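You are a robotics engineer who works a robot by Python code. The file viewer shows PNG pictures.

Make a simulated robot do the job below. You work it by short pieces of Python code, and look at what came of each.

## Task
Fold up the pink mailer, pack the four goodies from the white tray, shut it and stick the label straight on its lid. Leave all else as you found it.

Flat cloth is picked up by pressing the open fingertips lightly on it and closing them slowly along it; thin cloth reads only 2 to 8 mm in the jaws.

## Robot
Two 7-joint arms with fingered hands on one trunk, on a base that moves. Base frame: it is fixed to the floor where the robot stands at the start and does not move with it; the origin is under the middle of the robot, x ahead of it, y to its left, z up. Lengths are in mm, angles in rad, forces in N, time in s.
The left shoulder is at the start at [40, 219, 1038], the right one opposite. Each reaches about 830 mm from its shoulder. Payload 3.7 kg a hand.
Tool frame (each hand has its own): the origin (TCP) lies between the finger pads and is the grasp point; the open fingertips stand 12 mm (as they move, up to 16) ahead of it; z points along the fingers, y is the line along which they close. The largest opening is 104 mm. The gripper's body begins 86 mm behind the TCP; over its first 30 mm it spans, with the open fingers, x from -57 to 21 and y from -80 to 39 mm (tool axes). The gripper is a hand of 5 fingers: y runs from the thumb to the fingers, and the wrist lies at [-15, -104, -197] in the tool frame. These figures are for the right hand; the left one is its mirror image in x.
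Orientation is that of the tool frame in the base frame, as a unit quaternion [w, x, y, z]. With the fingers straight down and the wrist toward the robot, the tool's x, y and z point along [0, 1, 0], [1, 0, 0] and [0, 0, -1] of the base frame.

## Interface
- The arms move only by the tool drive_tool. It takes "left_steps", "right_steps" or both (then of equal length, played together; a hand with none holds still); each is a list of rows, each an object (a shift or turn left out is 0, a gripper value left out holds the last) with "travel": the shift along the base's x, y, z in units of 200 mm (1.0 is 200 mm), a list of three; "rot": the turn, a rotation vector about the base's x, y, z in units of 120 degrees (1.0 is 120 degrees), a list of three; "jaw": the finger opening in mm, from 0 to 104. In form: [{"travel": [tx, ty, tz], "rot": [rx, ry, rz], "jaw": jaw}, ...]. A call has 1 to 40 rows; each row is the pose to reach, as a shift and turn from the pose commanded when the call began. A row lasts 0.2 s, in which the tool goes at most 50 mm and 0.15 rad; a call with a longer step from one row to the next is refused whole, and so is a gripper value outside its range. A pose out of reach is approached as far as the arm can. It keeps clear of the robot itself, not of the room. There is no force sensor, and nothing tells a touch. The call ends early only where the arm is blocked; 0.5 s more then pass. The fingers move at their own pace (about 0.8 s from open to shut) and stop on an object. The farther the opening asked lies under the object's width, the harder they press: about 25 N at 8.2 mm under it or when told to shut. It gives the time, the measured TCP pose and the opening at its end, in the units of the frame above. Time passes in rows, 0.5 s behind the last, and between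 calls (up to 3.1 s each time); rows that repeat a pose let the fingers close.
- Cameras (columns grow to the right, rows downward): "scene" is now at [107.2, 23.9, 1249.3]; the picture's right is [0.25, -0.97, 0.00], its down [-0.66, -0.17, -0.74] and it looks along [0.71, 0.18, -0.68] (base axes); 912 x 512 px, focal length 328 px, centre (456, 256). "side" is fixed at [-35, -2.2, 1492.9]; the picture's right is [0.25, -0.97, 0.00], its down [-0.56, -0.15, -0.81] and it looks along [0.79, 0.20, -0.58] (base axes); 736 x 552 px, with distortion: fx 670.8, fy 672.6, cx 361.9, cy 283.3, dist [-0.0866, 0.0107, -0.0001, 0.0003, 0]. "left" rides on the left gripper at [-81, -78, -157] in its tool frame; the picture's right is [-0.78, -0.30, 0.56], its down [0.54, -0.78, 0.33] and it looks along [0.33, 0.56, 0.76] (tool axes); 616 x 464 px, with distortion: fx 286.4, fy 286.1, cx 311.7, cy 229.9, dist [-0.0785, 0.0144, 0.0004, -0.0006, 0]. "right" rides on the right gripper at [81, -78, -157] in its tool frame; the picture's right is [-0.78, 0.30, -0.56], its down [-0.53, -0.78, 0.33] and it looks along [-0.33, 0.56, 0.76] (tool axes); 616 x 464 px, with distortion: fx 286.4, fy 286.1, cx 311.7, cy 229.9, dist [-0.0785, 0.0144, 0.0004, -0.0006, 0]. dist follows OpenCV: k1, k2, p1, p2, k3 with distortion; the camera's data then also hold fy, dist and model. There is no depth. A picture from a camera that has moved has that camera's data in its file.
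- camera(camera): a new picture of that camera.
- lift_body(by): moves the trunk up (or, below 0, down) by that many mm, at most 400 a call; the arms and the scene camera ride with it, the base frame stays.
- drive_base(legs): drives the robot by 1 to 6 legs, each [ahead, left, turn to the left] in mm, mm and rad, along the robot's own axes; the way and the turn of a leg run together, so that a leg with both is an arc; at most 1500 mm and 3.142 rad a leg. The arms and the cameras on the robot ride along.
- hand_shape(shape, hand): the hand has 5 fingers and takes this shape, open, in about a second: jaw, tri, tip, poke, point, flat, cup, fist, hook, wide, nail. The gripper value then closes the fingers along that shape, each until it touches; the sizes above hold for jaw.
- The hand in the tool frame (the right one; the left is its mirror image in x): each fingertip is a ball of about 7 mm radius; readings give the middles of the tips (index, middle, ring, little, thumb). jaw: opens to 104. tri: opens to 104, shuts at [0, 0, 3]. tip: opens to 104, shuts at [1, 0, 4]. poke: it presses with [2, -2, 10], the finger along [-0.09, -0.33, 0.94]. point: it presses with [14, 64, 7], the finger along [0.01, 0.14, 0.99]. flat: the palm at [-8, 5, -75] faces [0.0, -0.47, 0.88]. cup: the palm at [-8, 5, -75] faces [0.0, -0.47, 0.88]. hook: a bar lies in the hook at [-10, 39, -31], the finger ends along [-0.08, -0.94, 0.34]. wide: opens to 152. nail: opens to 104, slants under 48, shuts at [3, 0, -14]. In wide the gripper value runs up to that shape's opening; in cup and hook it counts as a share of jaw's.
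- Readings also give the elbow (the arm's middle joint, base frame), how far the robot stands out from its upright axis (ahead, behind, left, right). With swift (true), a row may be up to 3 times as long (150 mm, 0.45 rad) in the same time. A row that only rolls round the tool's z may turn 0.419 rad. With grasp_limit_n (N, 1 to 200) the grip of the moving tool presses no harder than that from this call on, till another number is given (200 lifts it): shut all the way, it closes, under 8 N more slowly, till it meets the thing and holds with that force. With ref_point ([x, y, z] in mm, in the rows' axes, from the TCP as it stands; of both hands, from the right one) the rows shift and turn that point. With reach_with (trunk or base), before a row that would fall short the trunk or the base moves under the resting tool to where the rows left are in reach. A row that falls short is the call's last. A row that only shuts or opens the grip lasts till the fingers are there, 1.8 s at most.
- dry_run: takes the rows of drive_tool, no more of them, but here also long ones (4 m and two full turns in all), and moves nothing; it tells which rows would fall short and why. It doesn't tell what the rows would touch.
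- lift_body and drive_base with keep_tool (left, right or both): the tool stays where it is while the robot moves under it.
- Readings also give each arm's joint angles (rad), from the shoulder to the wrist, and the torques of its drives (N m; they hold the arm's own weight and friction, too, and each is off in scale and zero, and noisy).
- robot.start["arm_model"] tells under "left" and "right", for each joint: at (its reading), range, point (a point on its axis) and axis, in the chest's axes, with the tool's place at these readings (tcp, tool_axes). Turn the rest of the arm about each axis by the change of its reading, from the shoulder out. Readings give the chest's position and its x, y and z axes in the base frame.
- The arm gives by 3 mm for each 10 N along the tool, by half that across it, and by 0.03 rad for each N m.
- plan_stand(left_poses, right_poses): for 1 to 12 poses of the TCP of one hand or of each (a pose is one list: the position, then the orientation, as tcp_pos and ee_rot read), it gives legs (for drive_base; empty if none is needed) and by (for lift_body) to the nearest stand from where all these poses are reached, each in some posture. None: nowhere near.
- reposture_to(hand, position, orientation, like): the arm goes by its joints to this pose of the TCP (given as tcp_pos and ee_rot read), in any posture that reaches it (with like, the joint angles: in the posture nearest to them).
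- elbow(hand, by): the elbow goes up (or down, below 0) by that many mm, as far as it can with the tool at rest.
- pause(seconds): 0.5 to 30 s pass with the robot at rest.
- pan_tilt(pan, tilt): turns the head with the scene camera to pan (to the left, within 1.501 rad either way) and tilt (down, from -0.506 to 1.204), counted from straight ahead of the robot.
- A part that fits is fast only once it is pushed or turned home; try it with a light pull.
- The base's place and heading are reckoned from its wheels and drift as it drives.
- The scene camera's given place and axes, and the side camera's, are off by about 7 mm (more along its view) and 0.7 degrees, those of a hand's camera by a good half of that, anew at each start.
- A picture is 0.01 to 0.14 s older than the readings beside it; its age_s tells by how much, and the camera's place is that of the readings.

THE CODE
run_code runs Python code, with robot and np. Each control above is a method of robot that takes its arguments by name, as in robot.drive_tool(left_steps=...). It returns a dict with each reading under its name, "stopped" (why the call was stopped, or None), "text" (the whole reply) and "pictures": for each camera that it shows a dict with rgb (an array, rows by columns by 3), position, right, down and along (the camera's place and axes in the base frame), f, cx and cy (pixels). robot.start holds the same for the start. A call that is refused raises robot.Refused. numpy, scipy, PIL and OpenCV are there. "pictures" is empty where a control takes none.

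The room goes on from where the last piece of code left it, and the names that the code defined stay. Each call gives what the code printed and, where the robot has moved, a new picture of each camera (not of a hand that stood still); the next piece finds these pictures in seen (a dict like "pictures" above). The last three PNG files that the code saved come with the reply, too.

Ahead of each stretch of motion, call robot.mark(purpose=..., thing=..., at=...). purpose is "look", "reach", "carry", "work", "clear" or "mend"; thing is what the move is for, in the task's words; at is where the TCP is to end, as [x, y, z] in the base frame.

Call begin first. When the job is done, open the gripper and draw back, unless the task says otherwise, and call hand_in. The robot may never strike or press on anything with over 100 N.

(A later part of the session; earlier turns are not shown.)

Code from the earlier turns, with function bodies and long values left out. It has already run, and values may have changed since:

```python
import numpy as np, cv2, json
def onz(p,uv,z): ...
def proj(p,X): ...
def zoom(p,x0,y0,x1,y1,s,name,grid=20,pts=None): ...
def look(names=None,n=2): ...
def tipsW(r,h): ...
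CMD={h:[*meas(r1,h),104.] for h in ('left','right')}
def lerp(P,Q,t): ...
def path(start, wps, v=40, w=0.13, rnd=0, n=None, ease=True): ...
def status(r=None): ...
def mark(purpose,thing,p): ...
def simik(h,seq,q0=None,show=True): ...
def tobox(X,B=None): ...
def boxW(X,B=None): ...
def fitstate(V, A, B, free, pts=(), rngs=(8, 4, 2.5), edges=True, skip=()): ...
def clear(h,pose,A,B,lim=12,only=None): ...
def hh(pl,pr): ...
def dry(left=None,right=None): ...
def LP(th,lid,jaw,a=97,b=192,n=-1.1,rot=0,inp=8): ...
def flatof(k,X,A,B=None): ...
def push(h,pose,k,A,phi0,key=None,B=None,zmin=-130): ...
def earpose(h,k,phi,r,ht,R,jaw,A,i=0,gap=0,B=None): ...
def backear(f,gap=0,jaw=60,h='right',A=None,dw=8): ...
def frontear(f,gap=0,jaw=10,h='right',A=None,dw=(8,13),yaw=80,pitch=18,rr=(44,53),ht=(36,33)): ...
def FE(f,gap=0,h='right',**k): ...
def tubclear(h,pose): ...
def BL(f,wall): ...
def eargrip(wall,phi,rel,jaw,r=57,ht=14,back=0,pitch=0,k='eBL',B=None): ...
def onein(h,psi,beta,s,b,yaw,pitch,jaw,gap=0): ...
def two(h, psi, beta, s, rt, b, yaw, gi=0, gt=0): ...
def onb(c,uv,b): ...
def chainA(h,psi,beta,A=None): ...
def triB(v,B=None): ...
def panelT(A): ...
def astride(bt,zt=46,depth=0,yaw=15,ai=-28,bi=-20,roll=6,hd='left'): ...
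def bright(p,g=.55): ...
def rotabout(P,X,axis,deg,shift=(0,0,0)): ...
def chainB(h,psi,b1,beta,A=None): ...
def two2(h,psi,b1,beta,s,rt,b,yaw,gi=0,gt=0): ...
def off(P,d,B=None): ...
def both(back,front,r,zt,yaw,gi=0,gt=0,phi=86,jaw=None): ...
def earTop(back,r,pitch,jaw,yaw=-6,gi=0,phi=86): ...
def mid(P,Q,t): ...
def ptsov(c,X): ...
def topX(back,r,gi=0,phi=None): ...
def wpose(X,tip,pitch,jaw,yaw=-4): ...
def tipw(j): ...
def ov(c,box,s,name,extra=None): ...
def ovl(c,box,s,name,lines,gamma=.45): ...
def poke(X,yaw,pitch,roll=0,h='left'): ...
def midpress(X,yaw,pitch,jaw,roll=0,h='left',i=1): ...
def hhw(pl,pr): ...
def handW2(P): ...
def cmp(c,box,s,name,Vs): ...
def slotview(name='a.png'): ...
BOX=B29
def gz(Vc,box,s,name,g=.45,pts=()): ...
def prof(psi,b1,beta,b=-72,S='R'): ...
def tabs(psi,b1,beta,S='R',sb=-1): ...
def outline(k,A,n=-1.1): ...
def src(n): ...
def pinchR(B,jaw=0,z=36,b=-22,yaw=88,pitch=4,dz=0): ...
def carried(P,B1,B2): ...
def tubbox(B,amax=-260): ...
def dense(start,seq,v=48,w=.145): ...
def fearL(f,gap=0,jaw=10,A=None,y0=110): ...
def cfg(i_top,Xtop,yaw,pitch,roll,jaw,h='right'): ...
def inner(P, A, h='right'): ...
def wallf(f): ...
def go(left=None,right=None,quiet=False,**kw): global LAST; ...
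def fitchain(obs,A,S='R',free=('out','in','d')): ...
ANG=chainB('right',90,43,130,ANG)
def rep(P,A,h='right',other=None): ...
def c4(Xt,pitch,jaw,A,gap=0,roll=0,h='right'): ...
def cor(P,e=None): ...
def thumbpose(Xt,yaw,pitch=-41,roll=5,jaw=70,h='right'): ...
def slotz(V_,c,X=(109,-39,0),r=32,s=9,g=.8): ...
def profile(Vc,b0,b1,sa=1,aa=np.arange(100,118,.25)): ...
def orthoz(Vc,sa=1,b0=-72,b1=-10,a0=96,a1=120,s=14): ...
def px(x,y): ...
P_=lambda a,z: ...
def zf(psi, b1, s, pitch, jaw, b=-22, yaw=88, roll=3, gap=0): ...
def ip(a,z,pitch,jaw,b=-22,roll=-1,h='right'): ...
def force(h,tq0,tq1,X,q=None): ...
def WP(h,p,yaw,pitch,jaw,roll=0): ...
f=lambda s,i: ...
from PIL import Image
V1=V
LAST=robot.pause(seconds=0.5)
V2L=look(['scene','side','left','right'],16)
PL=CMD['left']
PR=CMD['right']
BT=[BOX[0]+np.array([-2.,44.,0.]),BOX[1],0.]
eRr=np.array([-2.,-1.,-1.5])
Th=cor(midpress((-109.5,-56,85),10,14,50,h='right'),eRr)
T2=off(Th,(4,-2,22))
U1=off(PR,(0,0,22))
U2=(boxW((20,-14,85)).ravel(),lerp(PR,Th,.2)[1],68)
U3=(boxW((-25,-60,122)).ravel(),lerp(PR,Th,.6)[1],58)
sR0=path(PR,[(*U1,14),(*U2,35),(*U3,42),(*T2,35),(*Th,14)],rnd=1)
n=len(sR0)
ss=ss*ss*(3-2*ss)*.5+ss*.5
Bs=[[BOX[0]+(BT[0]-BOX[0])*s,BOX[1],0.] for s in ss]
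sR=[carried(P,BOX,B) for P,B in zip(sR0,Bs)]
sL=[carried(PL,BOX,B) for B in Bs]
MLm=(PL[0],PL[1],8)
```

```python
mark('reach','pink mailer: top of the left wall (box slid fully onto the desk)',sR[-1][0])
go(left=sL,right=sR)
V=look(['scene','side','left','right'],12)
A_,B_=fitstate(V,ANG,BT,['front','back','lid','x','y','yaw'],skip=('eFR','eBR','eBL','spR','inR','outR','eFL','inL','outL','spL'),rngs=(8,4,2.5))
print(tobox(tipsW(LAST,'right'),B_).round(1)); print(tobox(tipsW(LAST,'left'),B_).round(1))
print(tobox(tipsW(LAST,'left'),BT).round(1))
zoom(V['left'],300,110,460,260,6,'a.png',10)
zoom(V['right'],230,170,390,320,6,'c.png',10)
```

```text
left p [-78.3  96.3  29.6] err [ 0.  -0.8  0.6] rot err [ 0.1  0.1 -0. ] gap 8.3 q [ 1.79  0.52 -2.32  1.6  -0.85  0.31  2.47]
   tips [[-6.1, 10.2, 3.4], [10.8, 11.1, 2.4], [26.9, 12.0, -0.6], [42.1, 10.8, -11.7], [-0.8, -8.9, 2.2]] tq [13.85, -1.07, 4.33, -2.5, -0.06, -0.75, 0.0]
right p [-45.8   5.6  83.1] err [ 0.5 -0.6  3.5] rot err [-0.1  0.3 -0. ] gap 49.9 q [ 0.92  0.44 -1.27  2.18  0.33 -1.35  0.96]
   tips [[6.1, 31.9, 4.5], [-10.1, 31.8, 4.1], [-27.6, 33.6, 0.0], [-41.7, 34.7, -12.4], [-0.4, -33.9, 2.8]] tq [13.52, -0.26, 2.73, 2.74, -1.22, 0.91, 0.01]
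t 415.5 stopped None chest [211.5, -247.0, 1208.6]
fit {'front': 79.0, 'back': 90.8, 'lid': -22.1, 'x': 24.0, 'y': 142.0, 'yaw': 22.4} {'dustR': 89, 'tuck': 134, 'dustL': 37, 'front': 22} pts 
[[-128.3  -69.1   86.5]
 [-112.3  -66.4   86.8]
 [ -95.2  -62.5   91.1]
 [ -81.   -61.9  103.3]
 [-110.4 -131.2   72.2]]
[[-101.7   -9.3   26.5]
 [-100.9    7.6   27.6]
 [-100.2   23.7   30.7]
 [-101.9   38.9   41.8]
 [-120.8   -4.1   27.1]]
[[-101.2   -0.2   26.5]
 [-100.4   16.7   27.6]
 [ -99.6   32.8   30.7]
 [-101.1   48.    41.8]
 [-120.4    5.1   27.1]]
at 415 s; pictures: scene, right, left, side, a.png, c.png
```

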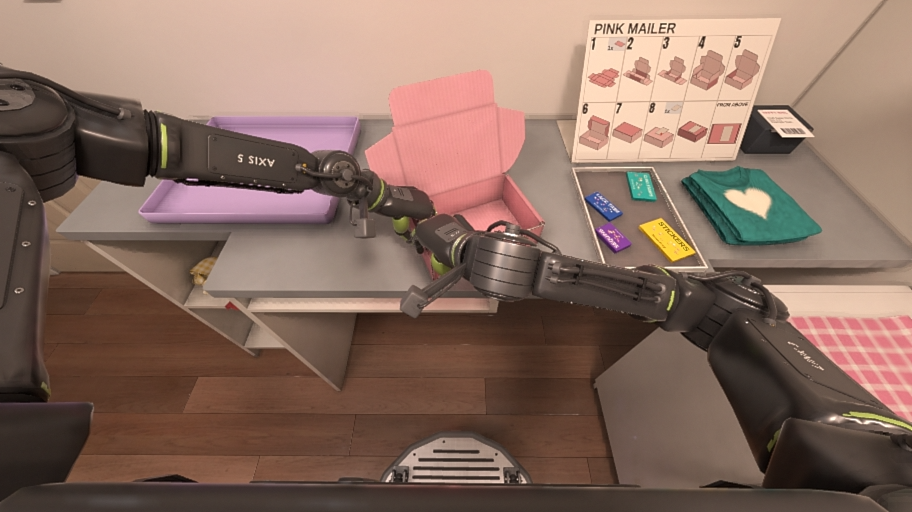

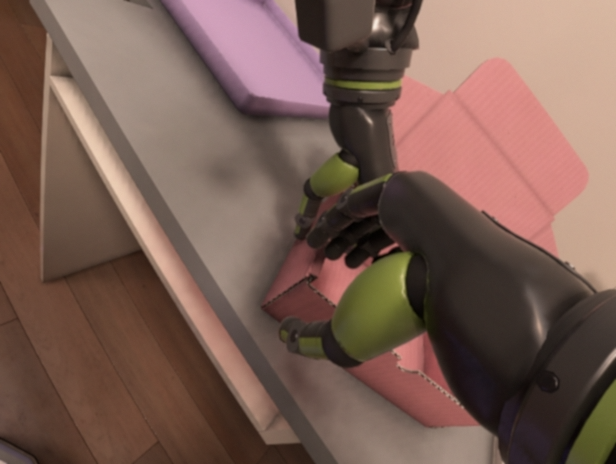

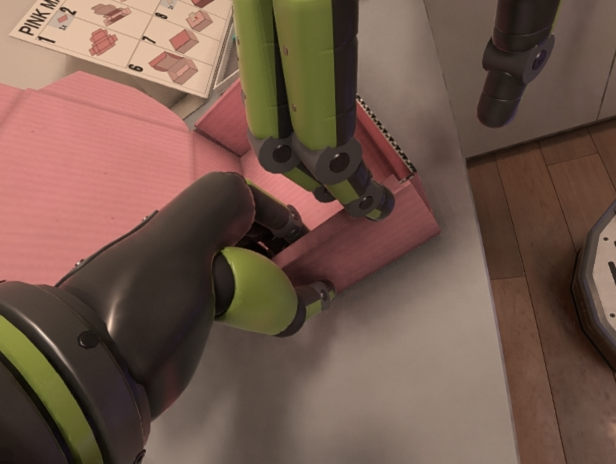

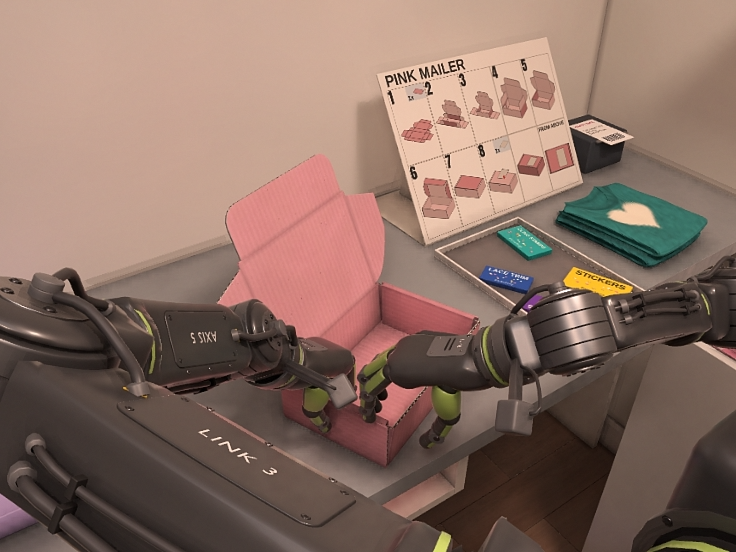

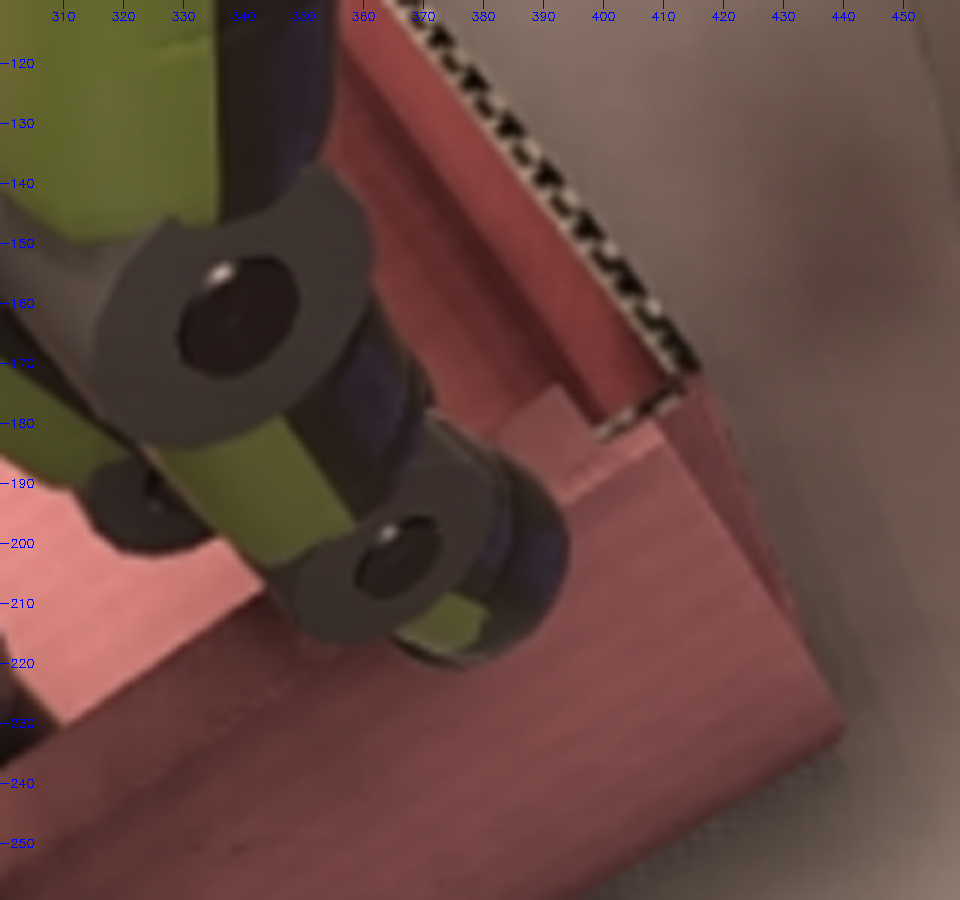

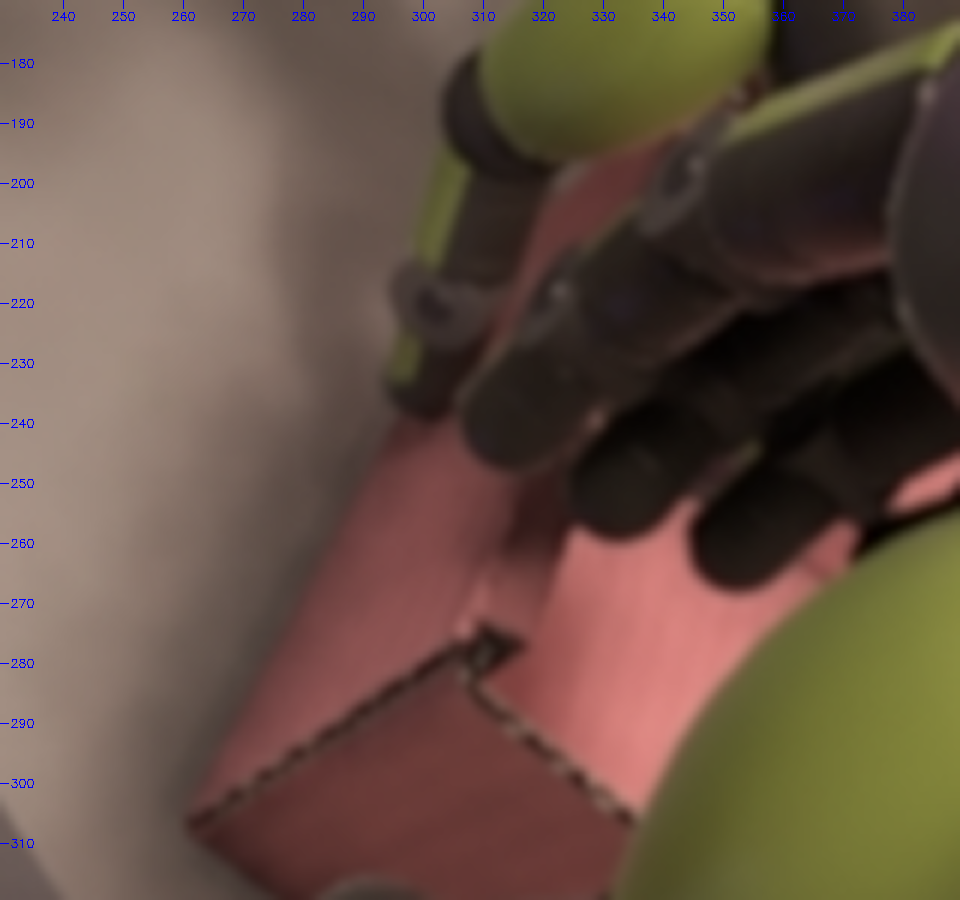

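```python
BOX[:]=BT
print('inner',triB([('right',(317.5,277)),('left',(392.5,173))]),'outer',triB([('right',(306.5,275)),('left',(409,179.5))]),'foot',triB([('right',(260.5,307)),('left',(440.5,230.5))]))
TR=tipsW(LAST,'right'); print(tobox(TR).round(1)); print(proj(V['left'],TR[:3]).round(1),proj(V['right'],TR[:3]).round(1))
print('index',triB([('right',(315.5,238.5)),('left',(377,203))]))
for z in (70,72,74): print(z,tobox(onz(V['right'],(317.5,277),z)).round(1),tobox(onz(V['right'],(324,260),z)).round(1))
print(tobox(V['right']['position']))
VT=V
```

```text
inner (array([-106.3,  -70.7,   70. ]), array([0.7, 1. ])) outer (array([-114.6,  -75.3,   69.1]), array([0.5, 0.7])) foot (array([-114. ,  -74.6,    0.7]), array([0.4, 0.4]))
[[-128.3  -59.8   86.5]
 [-112.3  -57.2   86.8]
 [ -95.2  -53.4   91.1]
 [ -80.9  -52.9  103.3]
 [-110.9 -122.    72.2]]
[[378.  202.8]
 [357.9 180.2]
 [333.7 156.5]] [[312.7 238.6]
 [329.9 250. ]
 [351.3 258.4]]
index (array([-127.5,  -59.3,   87.1]), array([1.2, 2.1]))
70 [[-105.9  -70.3   70. ]] [[-105.9  -50.9   70. ]]
72 [[-106.8  -72.4   72. ]] [[-106.8  -53.2   72. ]]
74 [[-107.8  -74.4   74. ]] [[-107.8  -55.5   74. ]]
[-175.26116197 -215.51220537  213.79595567]
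at 415 s; pictures: none, as the robot has not moved
```

```python
V0=V; tqR0=LAST['right_joint torques']
PL=CMD['left']; PR=CMD['right']; PRh=PR
R1=off(PR,(4,0,-4)); R2=off(PR,(4,1,-19))
mark('work','pink mailer: press left wall top down',R2[0])
go(right=[R1,lerp(R1,R2,.33),lerp(R1,R2,.66),R2])
print(force('right',tqR0,LAST['right_joint torques'],tipsW(LAST,'right')[1]))
V=look(['scene','side','left','right'],12)
print(tobox(tipsW(LAST,'right')).round(1)); print(tobox(tipsW(LAST,'left')).round(1))
zoom(V['left'],320,140,440,250,8,'a.png',10)
zoom(V['right'],270,200,390,310,8,'c.png',10)
```

```text
left p [-78.6  95.9  29.2] err [-0.3 -1.2  0.2] rot err [ 0.3  0.2 -0. ] gap 8.2 q [ 1.79  0.52 -2.32  1.6  -0.85  0.31  2.47]
   tips [[-6.2, 10.6, 4.2], [11.6, 10.7, 4.0], [26.9, 12.0, -0.6], [42.1, 10.8, -11.7], [-1.1, -7.8, 1.5]] tq [13.44, -1.39, 5.43, -1.89, 0.16, -0.59, -0.03]
right p [-41.5   8.9  71.1] err [ 1.5  0.2 10.5] rot err [ 1.1  0.8 -0. ] gap 50.4 q [ 0.88  0.46 -1.28  2.16  0.29 -1.29  0.96]
   tips [[6.1, 31.9, 4.5], [-11.1, 32.0, 2.8], [-27.6, 33.6, 0.0], [-41.7, 34.7, -12.4], [-0.4, -33.9, 2.8]] tq [7.71, 2.21, -0.12, 0.26, 1.05, -0.27, 0.06]
t 416.5 stopped None chest [212.2, -249.5, 1208.2]
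(array([ 0.2,  2.1, 10.6]), array([-0.9,  0.8,  1.6, -0.3,  0.4,  0.1,  0.1]))
[[-123.1  -58.5   75.2]
 [-106.1  -55.9   76.8]
 [ -89.9  -52.3   79.9]
 [ -75.7  -52.    92.2]
 [-105.6 -120.4   59.4]]
[[-101.3   -0.5   25.3]
 [-101.2   17.3   25.6]
 [-100.    32.6   30.4]
 [-101.6   47.7   41.5]
 [-119.7    4.6   27.4]]
at 417 s; pictures: scene, right, side, a.png, c.png
```

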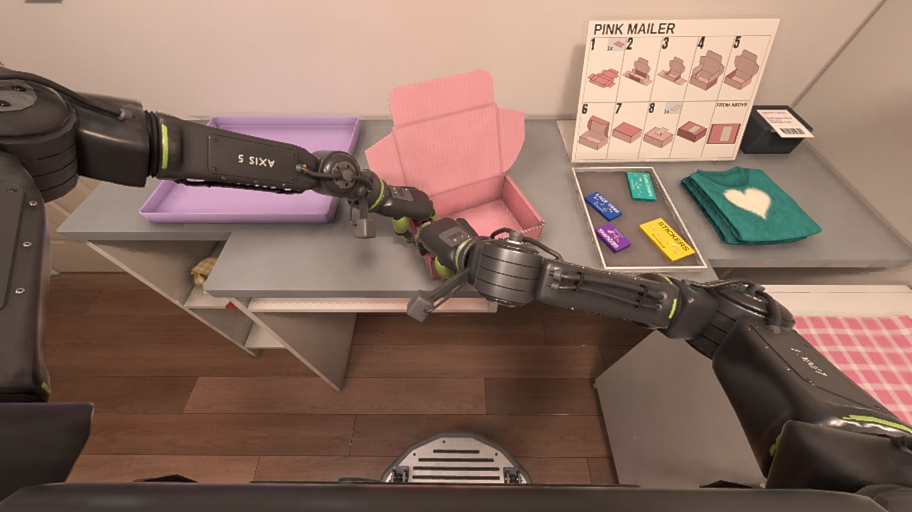

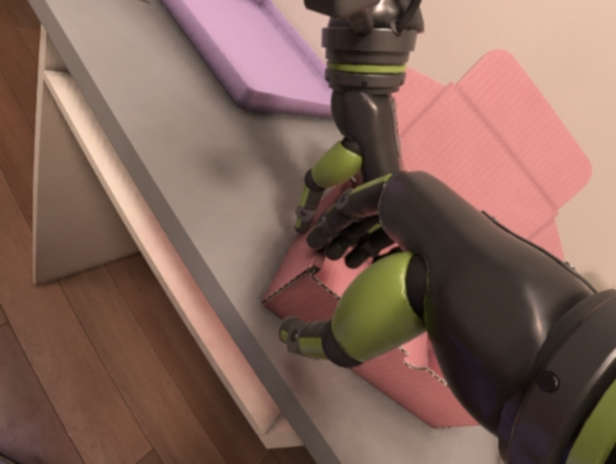

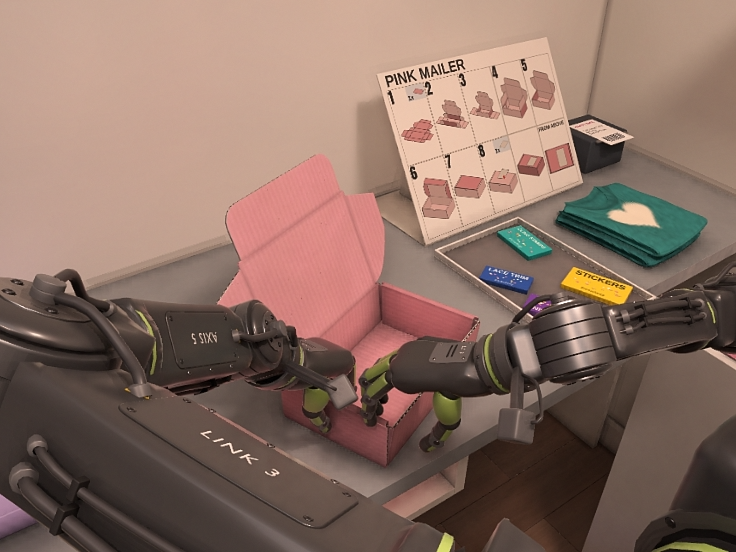

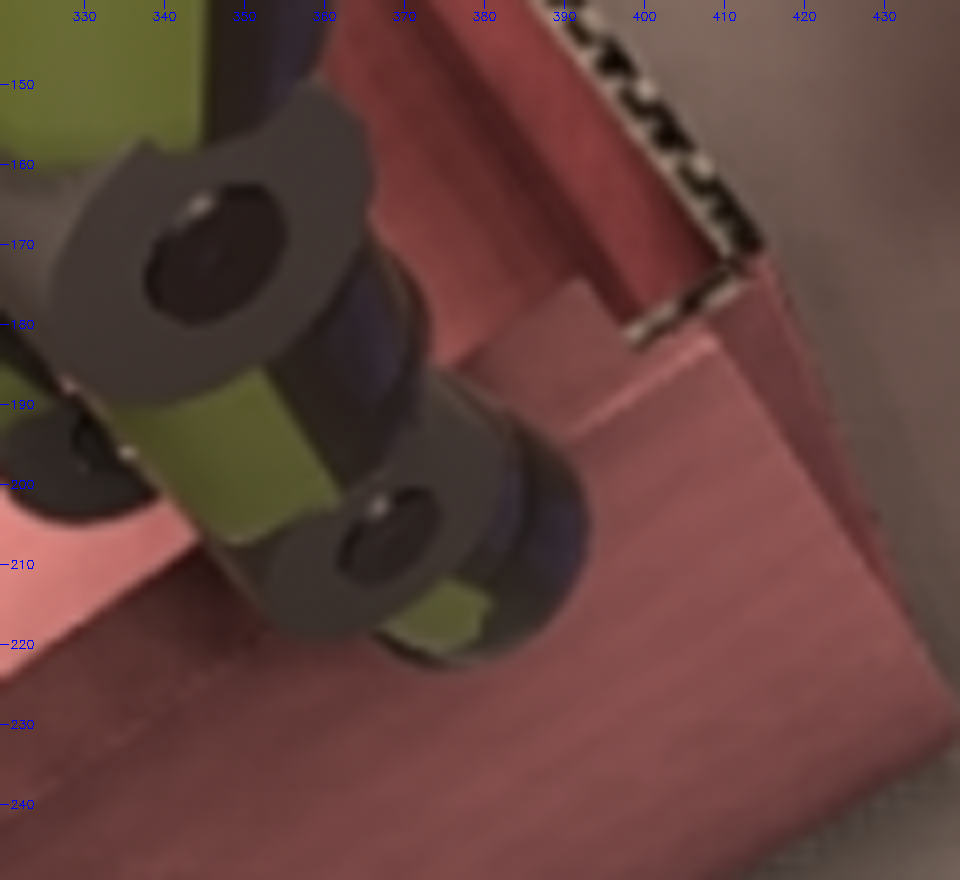

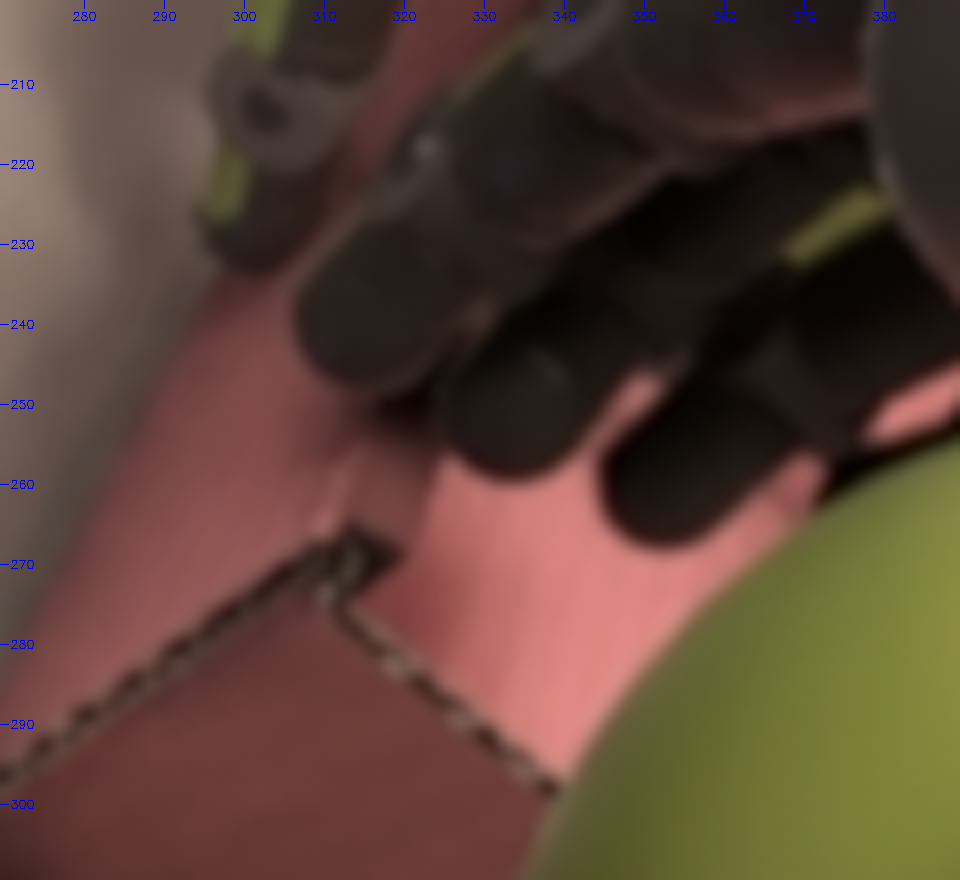

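```python
V1=V; PL=CMD['left']
go(left=[PL,PL],grasp_limit_n=6,quiet=True)
R3=off(R2,(-2,1.5,-12))
mark('work','pink mailer: press left wall top home',R3[0])
go(right=[lerp(R2,R3,.33),lerp(R2,R3,.66),R3])
print(force('right',tqR0,LAST['right_joint torques'],tipsW(LAST,'right')[1]))
V=look(['scene','side','left','right'],12)
print(tobox(tipsW(LAST,'right')).round(1)); print(tobox(tipsW(LAST,'left')).round(1))
Image.fromarray(np.hstack([gz(v['left'],(378,158,428,203),10,None,g=.7) for v in (V0,V1,V)])).save('a.png')
Image.fromarray(np.hstack([gz(v['right'],(290,245,340,290),10,None,g=.7) for v in (V0,V1,V)])).save('c.png')
```

```text
left p [-79.5  96.1  28.4] err [-1.2 -1.1 -0.6] rot err [ 0.4  0.2 -0.2] gap 8.9 q [ 1.78  0.51 -2.32  1.59 -0.85  0.31  2.47]
   tips [[-5.8, 10.3, 4.1], [10.2, 10.7, 3.8], [26.9, 13.8, 0.2], [43.7, 11.4, -12.3], [0.0, -9.9, 1.8]] tq [15.13, -1.05, 5.59, -0.7, 0.26, -0.61, 0.18]
right p [-44.    9.6  69.4] err [ 1.5  0.4 20.8] rot err [ 2.7  1.7 -0.1] gap 49.9 q [ 0.88  0.46 -1.3   2.15  0.24 -1.26  0.97]
   tips [[6.1, 31.9, 4.5], [-11.3, 29.6, 1.4], [-27.6, 33.6, 0.0], [-41.7, 34.7, -12.4], [-0.4, -33.9, 2.8]] tq [0.38, 4.3, -3.53, -3.04, 3.75, -1.45, -0.04]
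t 418.5 stopped None chest [211.8, -251.8, 1208.4]
(array([ 1.4,  2.9, 24.3]), array([-2.2,  1.1,  3.6, -0.7,  0.9,  0.1,  0. ]))
[[-125.   -57.    74.5]
 [-107.3  -57.1   76.8]
 [ -91.8  -50.9   79.3]
 [ -77.5  -51.1   91.5]
 [-107.7 -118.3   56.7]]
[[-102.4    0.3   24.6]
 [-101.9   16.3   25. ]
 [ -98.9   33.    28.9]
 [-101.7   49.7   41.4]
 [-122.6    6.2   26.3]]
at 418 s; pictures: scene, right, side, a.png, c.png
```

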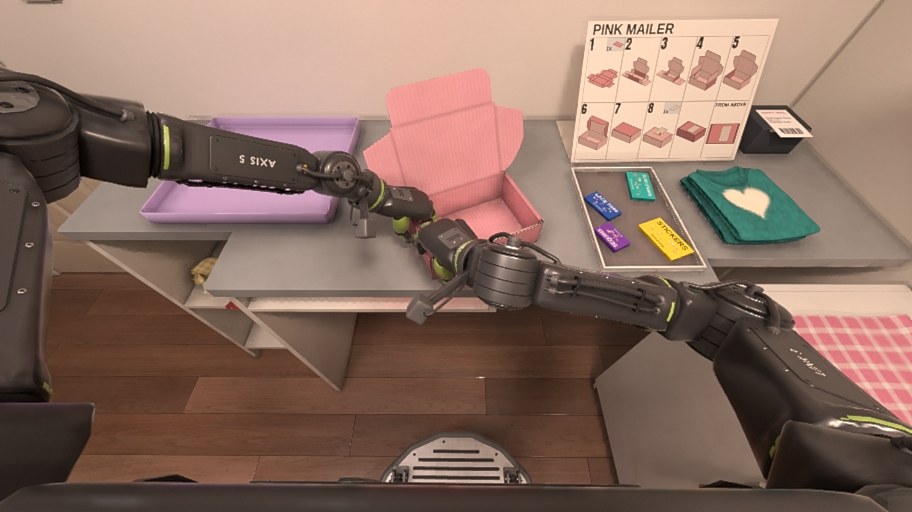

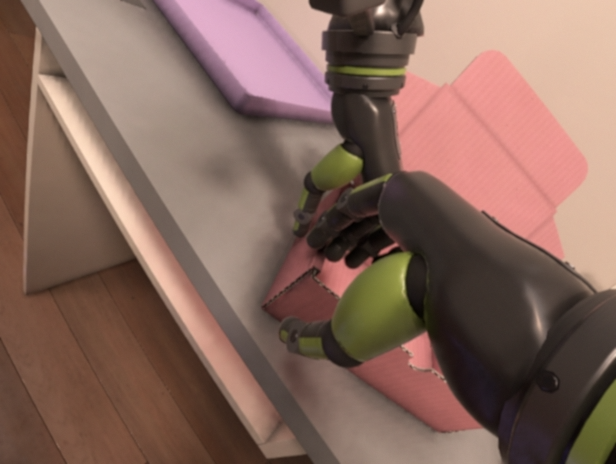

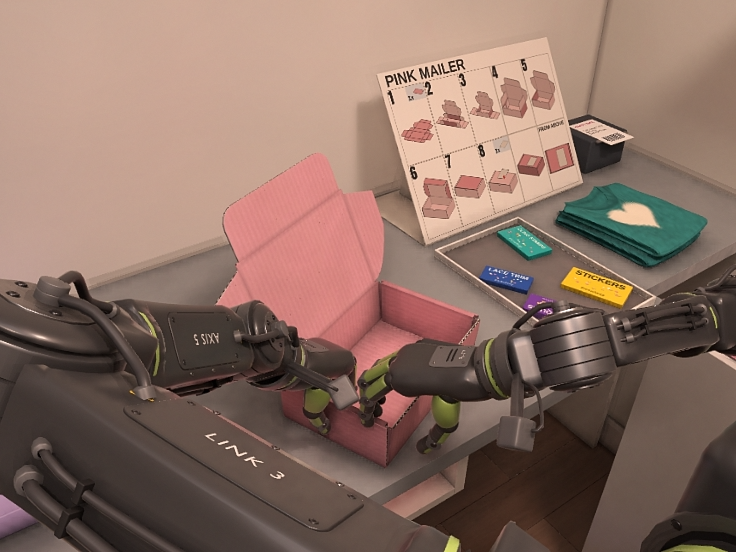

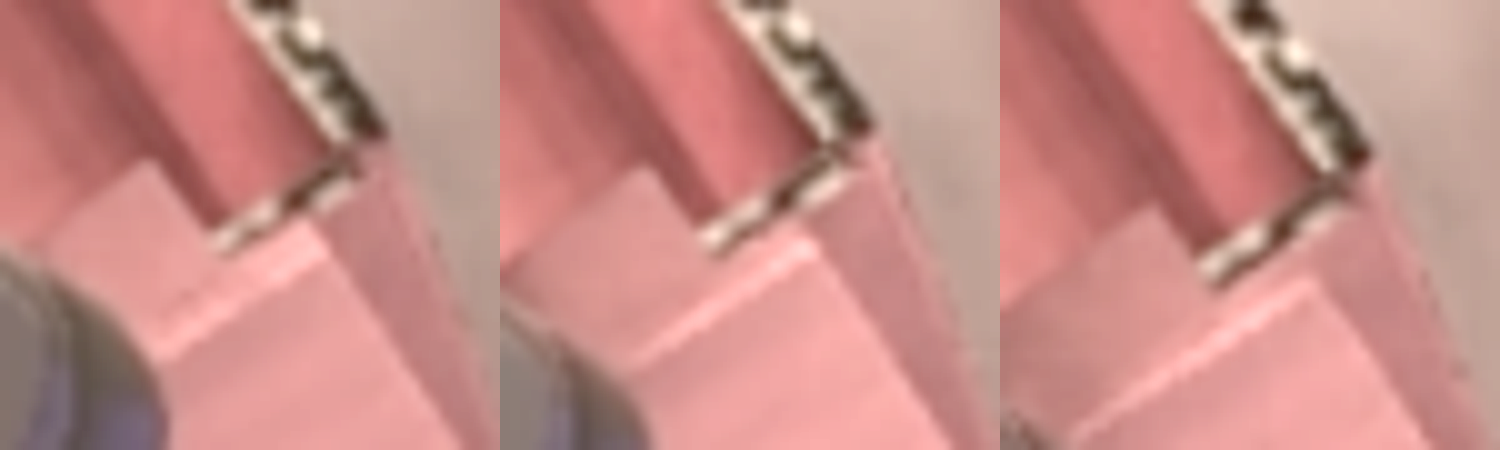

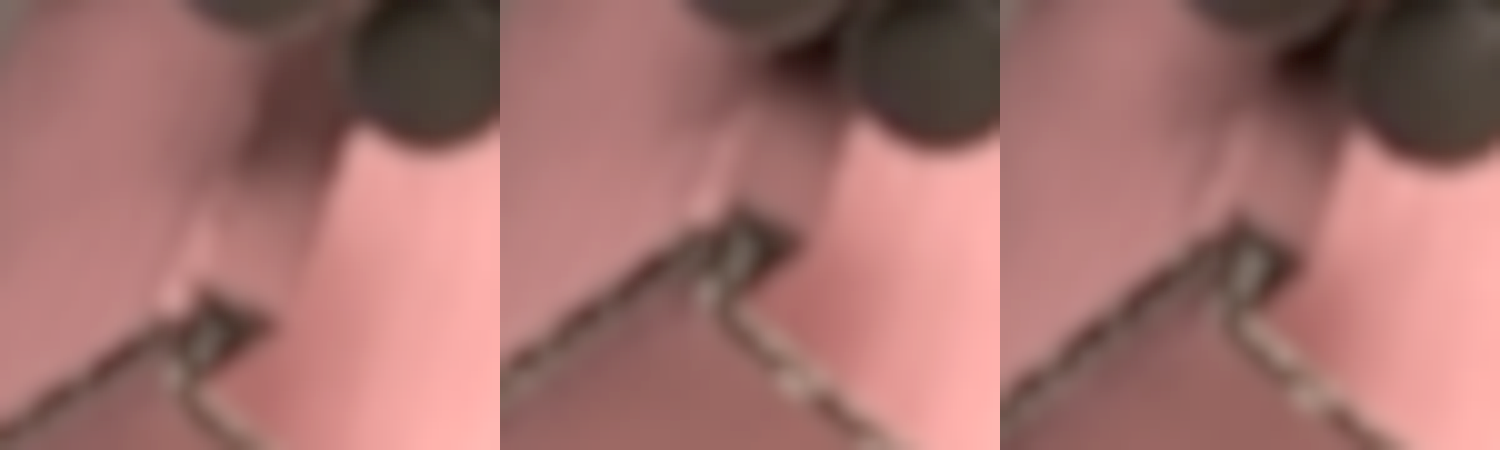

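```python
V2=V; PL=CMD['left']
Lo=off((PL[0],PL[1],26),(1.5,0,1))
mark('clear','pink mailer: let go of the left wall',Lo[0])
go(left=[lerp(PL,Lo,.5),Lo],grasp_limit_n=200,quiet=True)
V3=look(['scene','side','left','right'],8)
R4=off(PRh,(4,0,-6)); R5=off(PRh,(4,0,8))
go(right=[lerp(R3,R4,.25),lerp(R3,R4,.5),lerp(R3,R4,.75),R4,R5])
V=look(['scene','side','left','right'],12)
print(tobox(tipsW(LAST,'right')).round(1)); print(tobox(tipsW(LAST,'left')).round(1))
Image.fromarray(np.hstack([gz(v['left'],(378,158,428,203),10,None,g=.7) for v in (V2,V3,V)])).save('a.png')
Image.fromarray(np.hstack([gz(v['right'],(280,235,360,305),6,None,g=.7) for v in (V2,V3,V)])).save('c.png')
zoom(V['side'],320,380,420,470,9,'b.png',10)
```

```text
left p [-79.   99.9  28. ] err [-2.1  2.2 -2. ] rot err [ 0.4  0.1 -0.3] gap 26.8 q [ 1.79  0.51 -2.32  1.59 -0.85  0.3   2.47]
   tips [[-6.1, 18.7, 4.2], [11.4, 20.5, 3.8], [26.6, 20.4, -0.1], [43.5, 22.1, -12.3], [-0.1, -20.1, 2.5]] tq [14.21, -0.79, 5.55, -2.48, 0.14, -0.69, 0.01]
right p [-41.3   7.3  88.2] err [ 1.3 -0.4  0.6] rot err [-0.1  0.4 -0.1] gap 50.2 q [ 0.93  0.45 -1.26  2.18  0.36 -1.35  0.96]
   tips [[6.1, 31.9, 4.5], [-10.4, 32.8, 5.5], [-27.6, 33.6, 0.0], [-41.7, 34.7, -12.4], [-0.4, -33.9, 2.8]] tq [14.46, -1.15, 3.34, 2.58, -0.96, 0.8, -0.02]
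t 422.4 stopped None chest [213.6, -246.9, 1207.7]
[[-123.5  -60.    91.7]
 [-107.4  -56.    90.8]
 [ -90.3  -53.6   96.2]
 [ -76.   -53.1  108.5]
 [-106.1 -122.1   77.2]]
[[ -92.1    3.3   24.4]
 [ -90.2   20.8   25. ]
 [ -90.4   36.    29. ]
 [ -89.    52.8   41.4]
 [-130.9    9.5   24.8]]
at 422 s; pictures: scene, right, left, side, a.png, c.png, b.png
```

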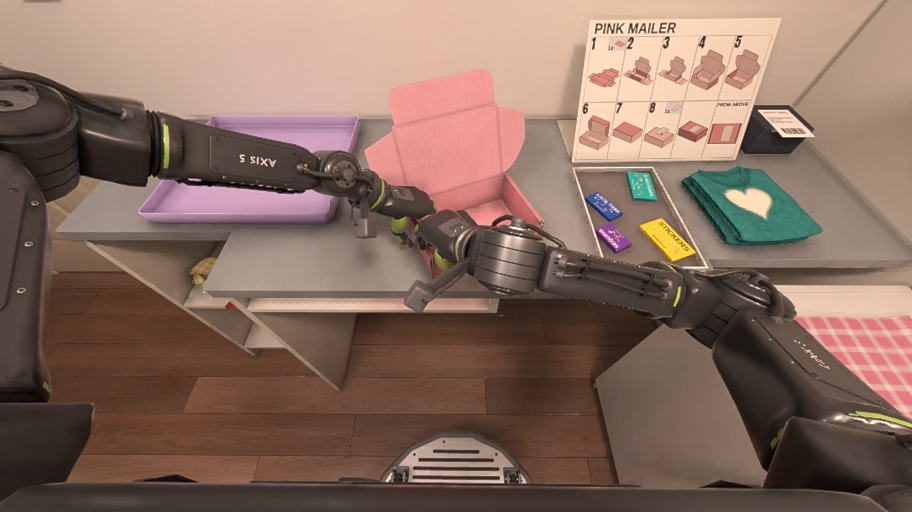

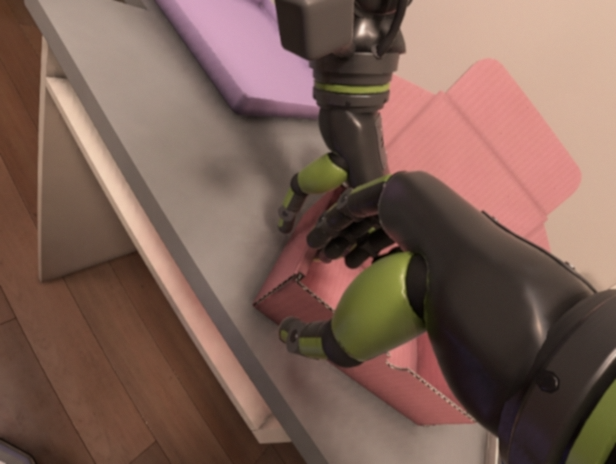

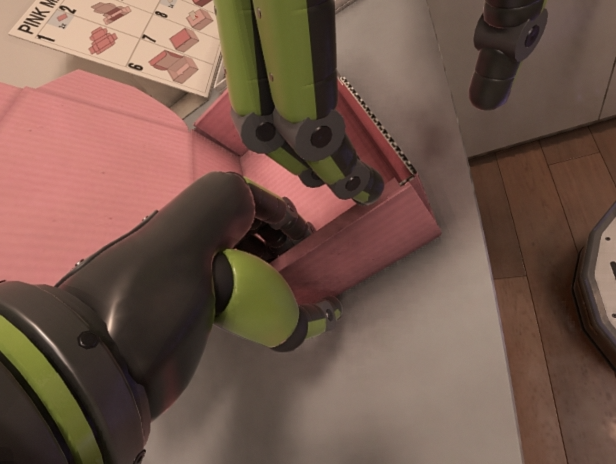

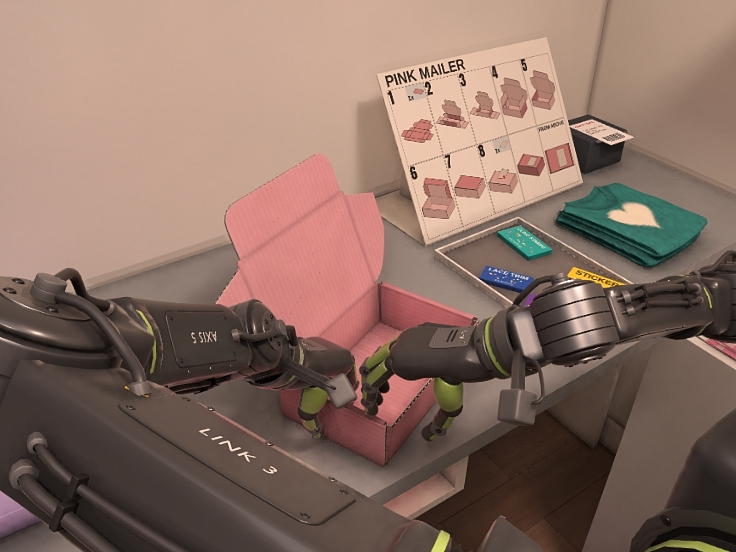

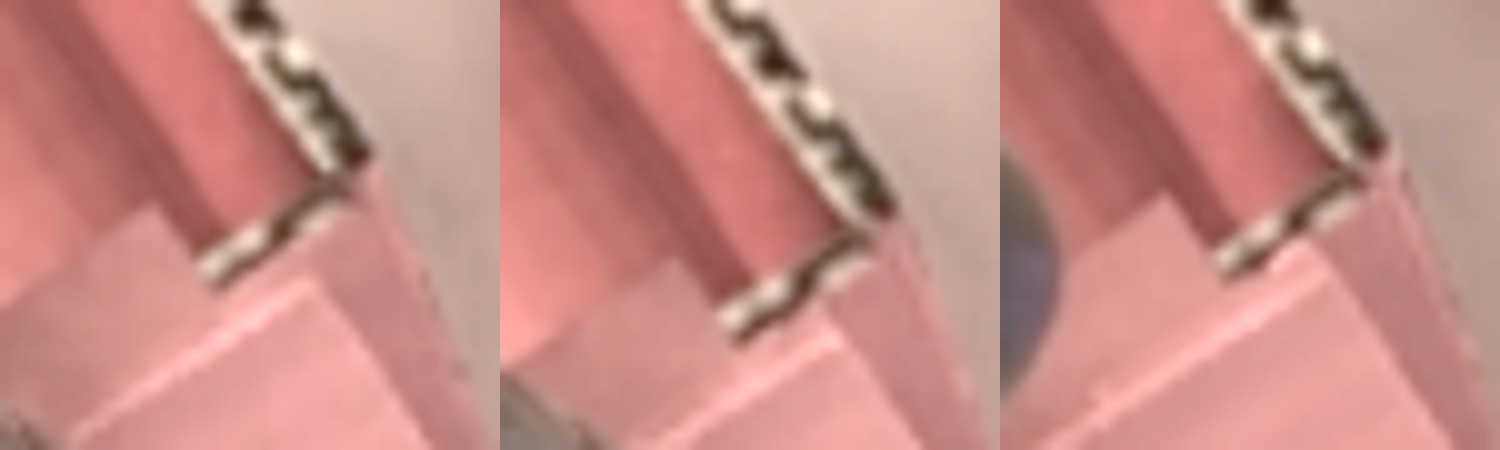

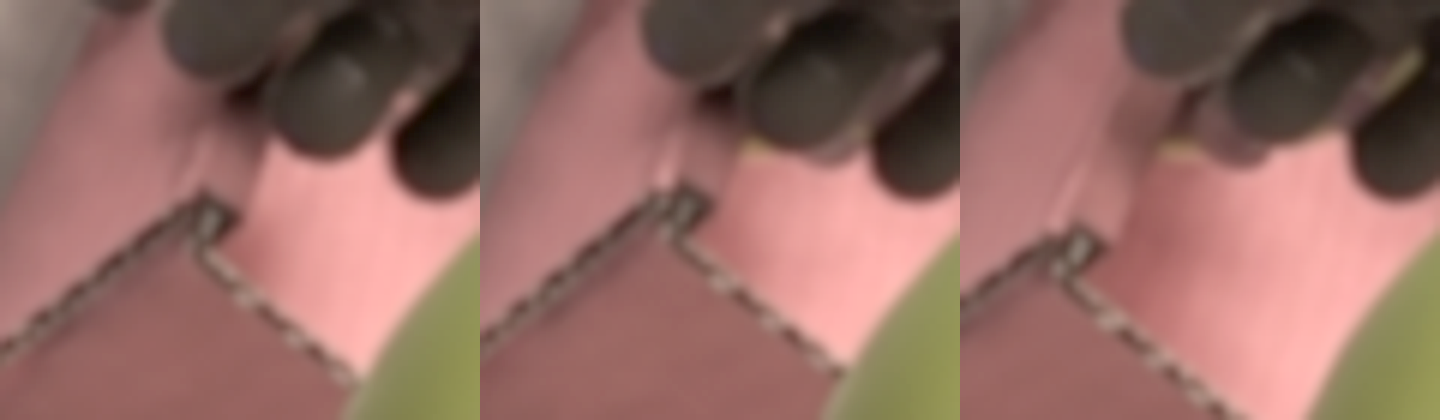

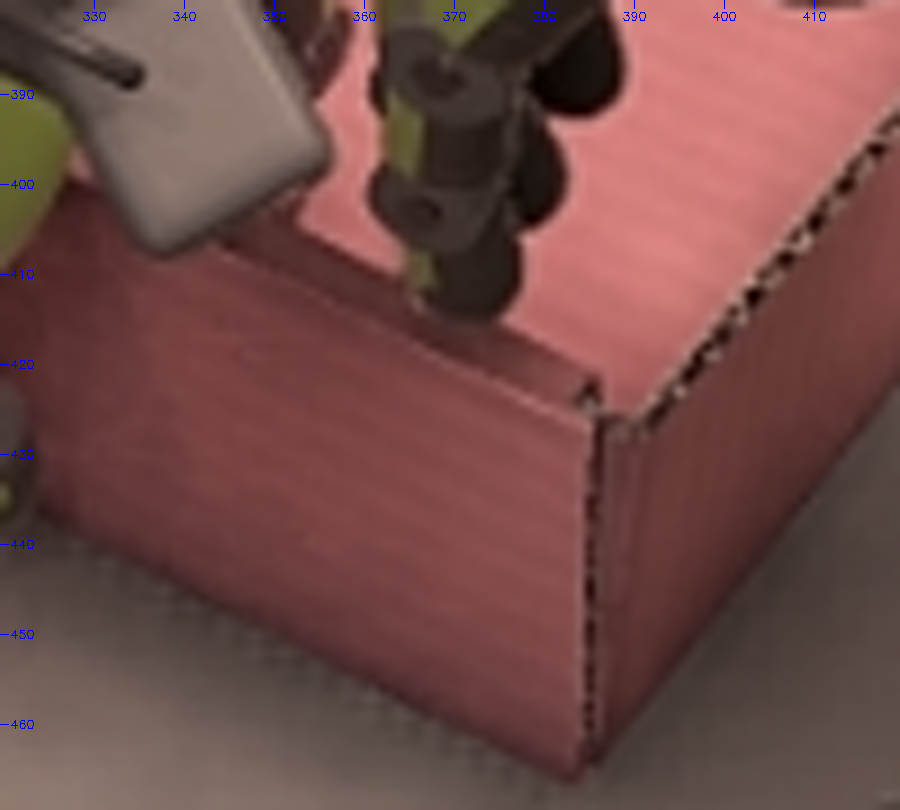

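```python
VG=V2
zoom(VG['scene'],570,160,720,275,9,'a.png',10)
zoom(VG['side'],470,210,650,330,8,'b.png',10)
print(VG['scene']['position'],VG['side']['position'])
```

```text
[   0.74261305 -316.44867306  545.64822709] [-357.41483502 -384.4114408   623.96901876]
at 422 s; pictures: a.png, b.png
```

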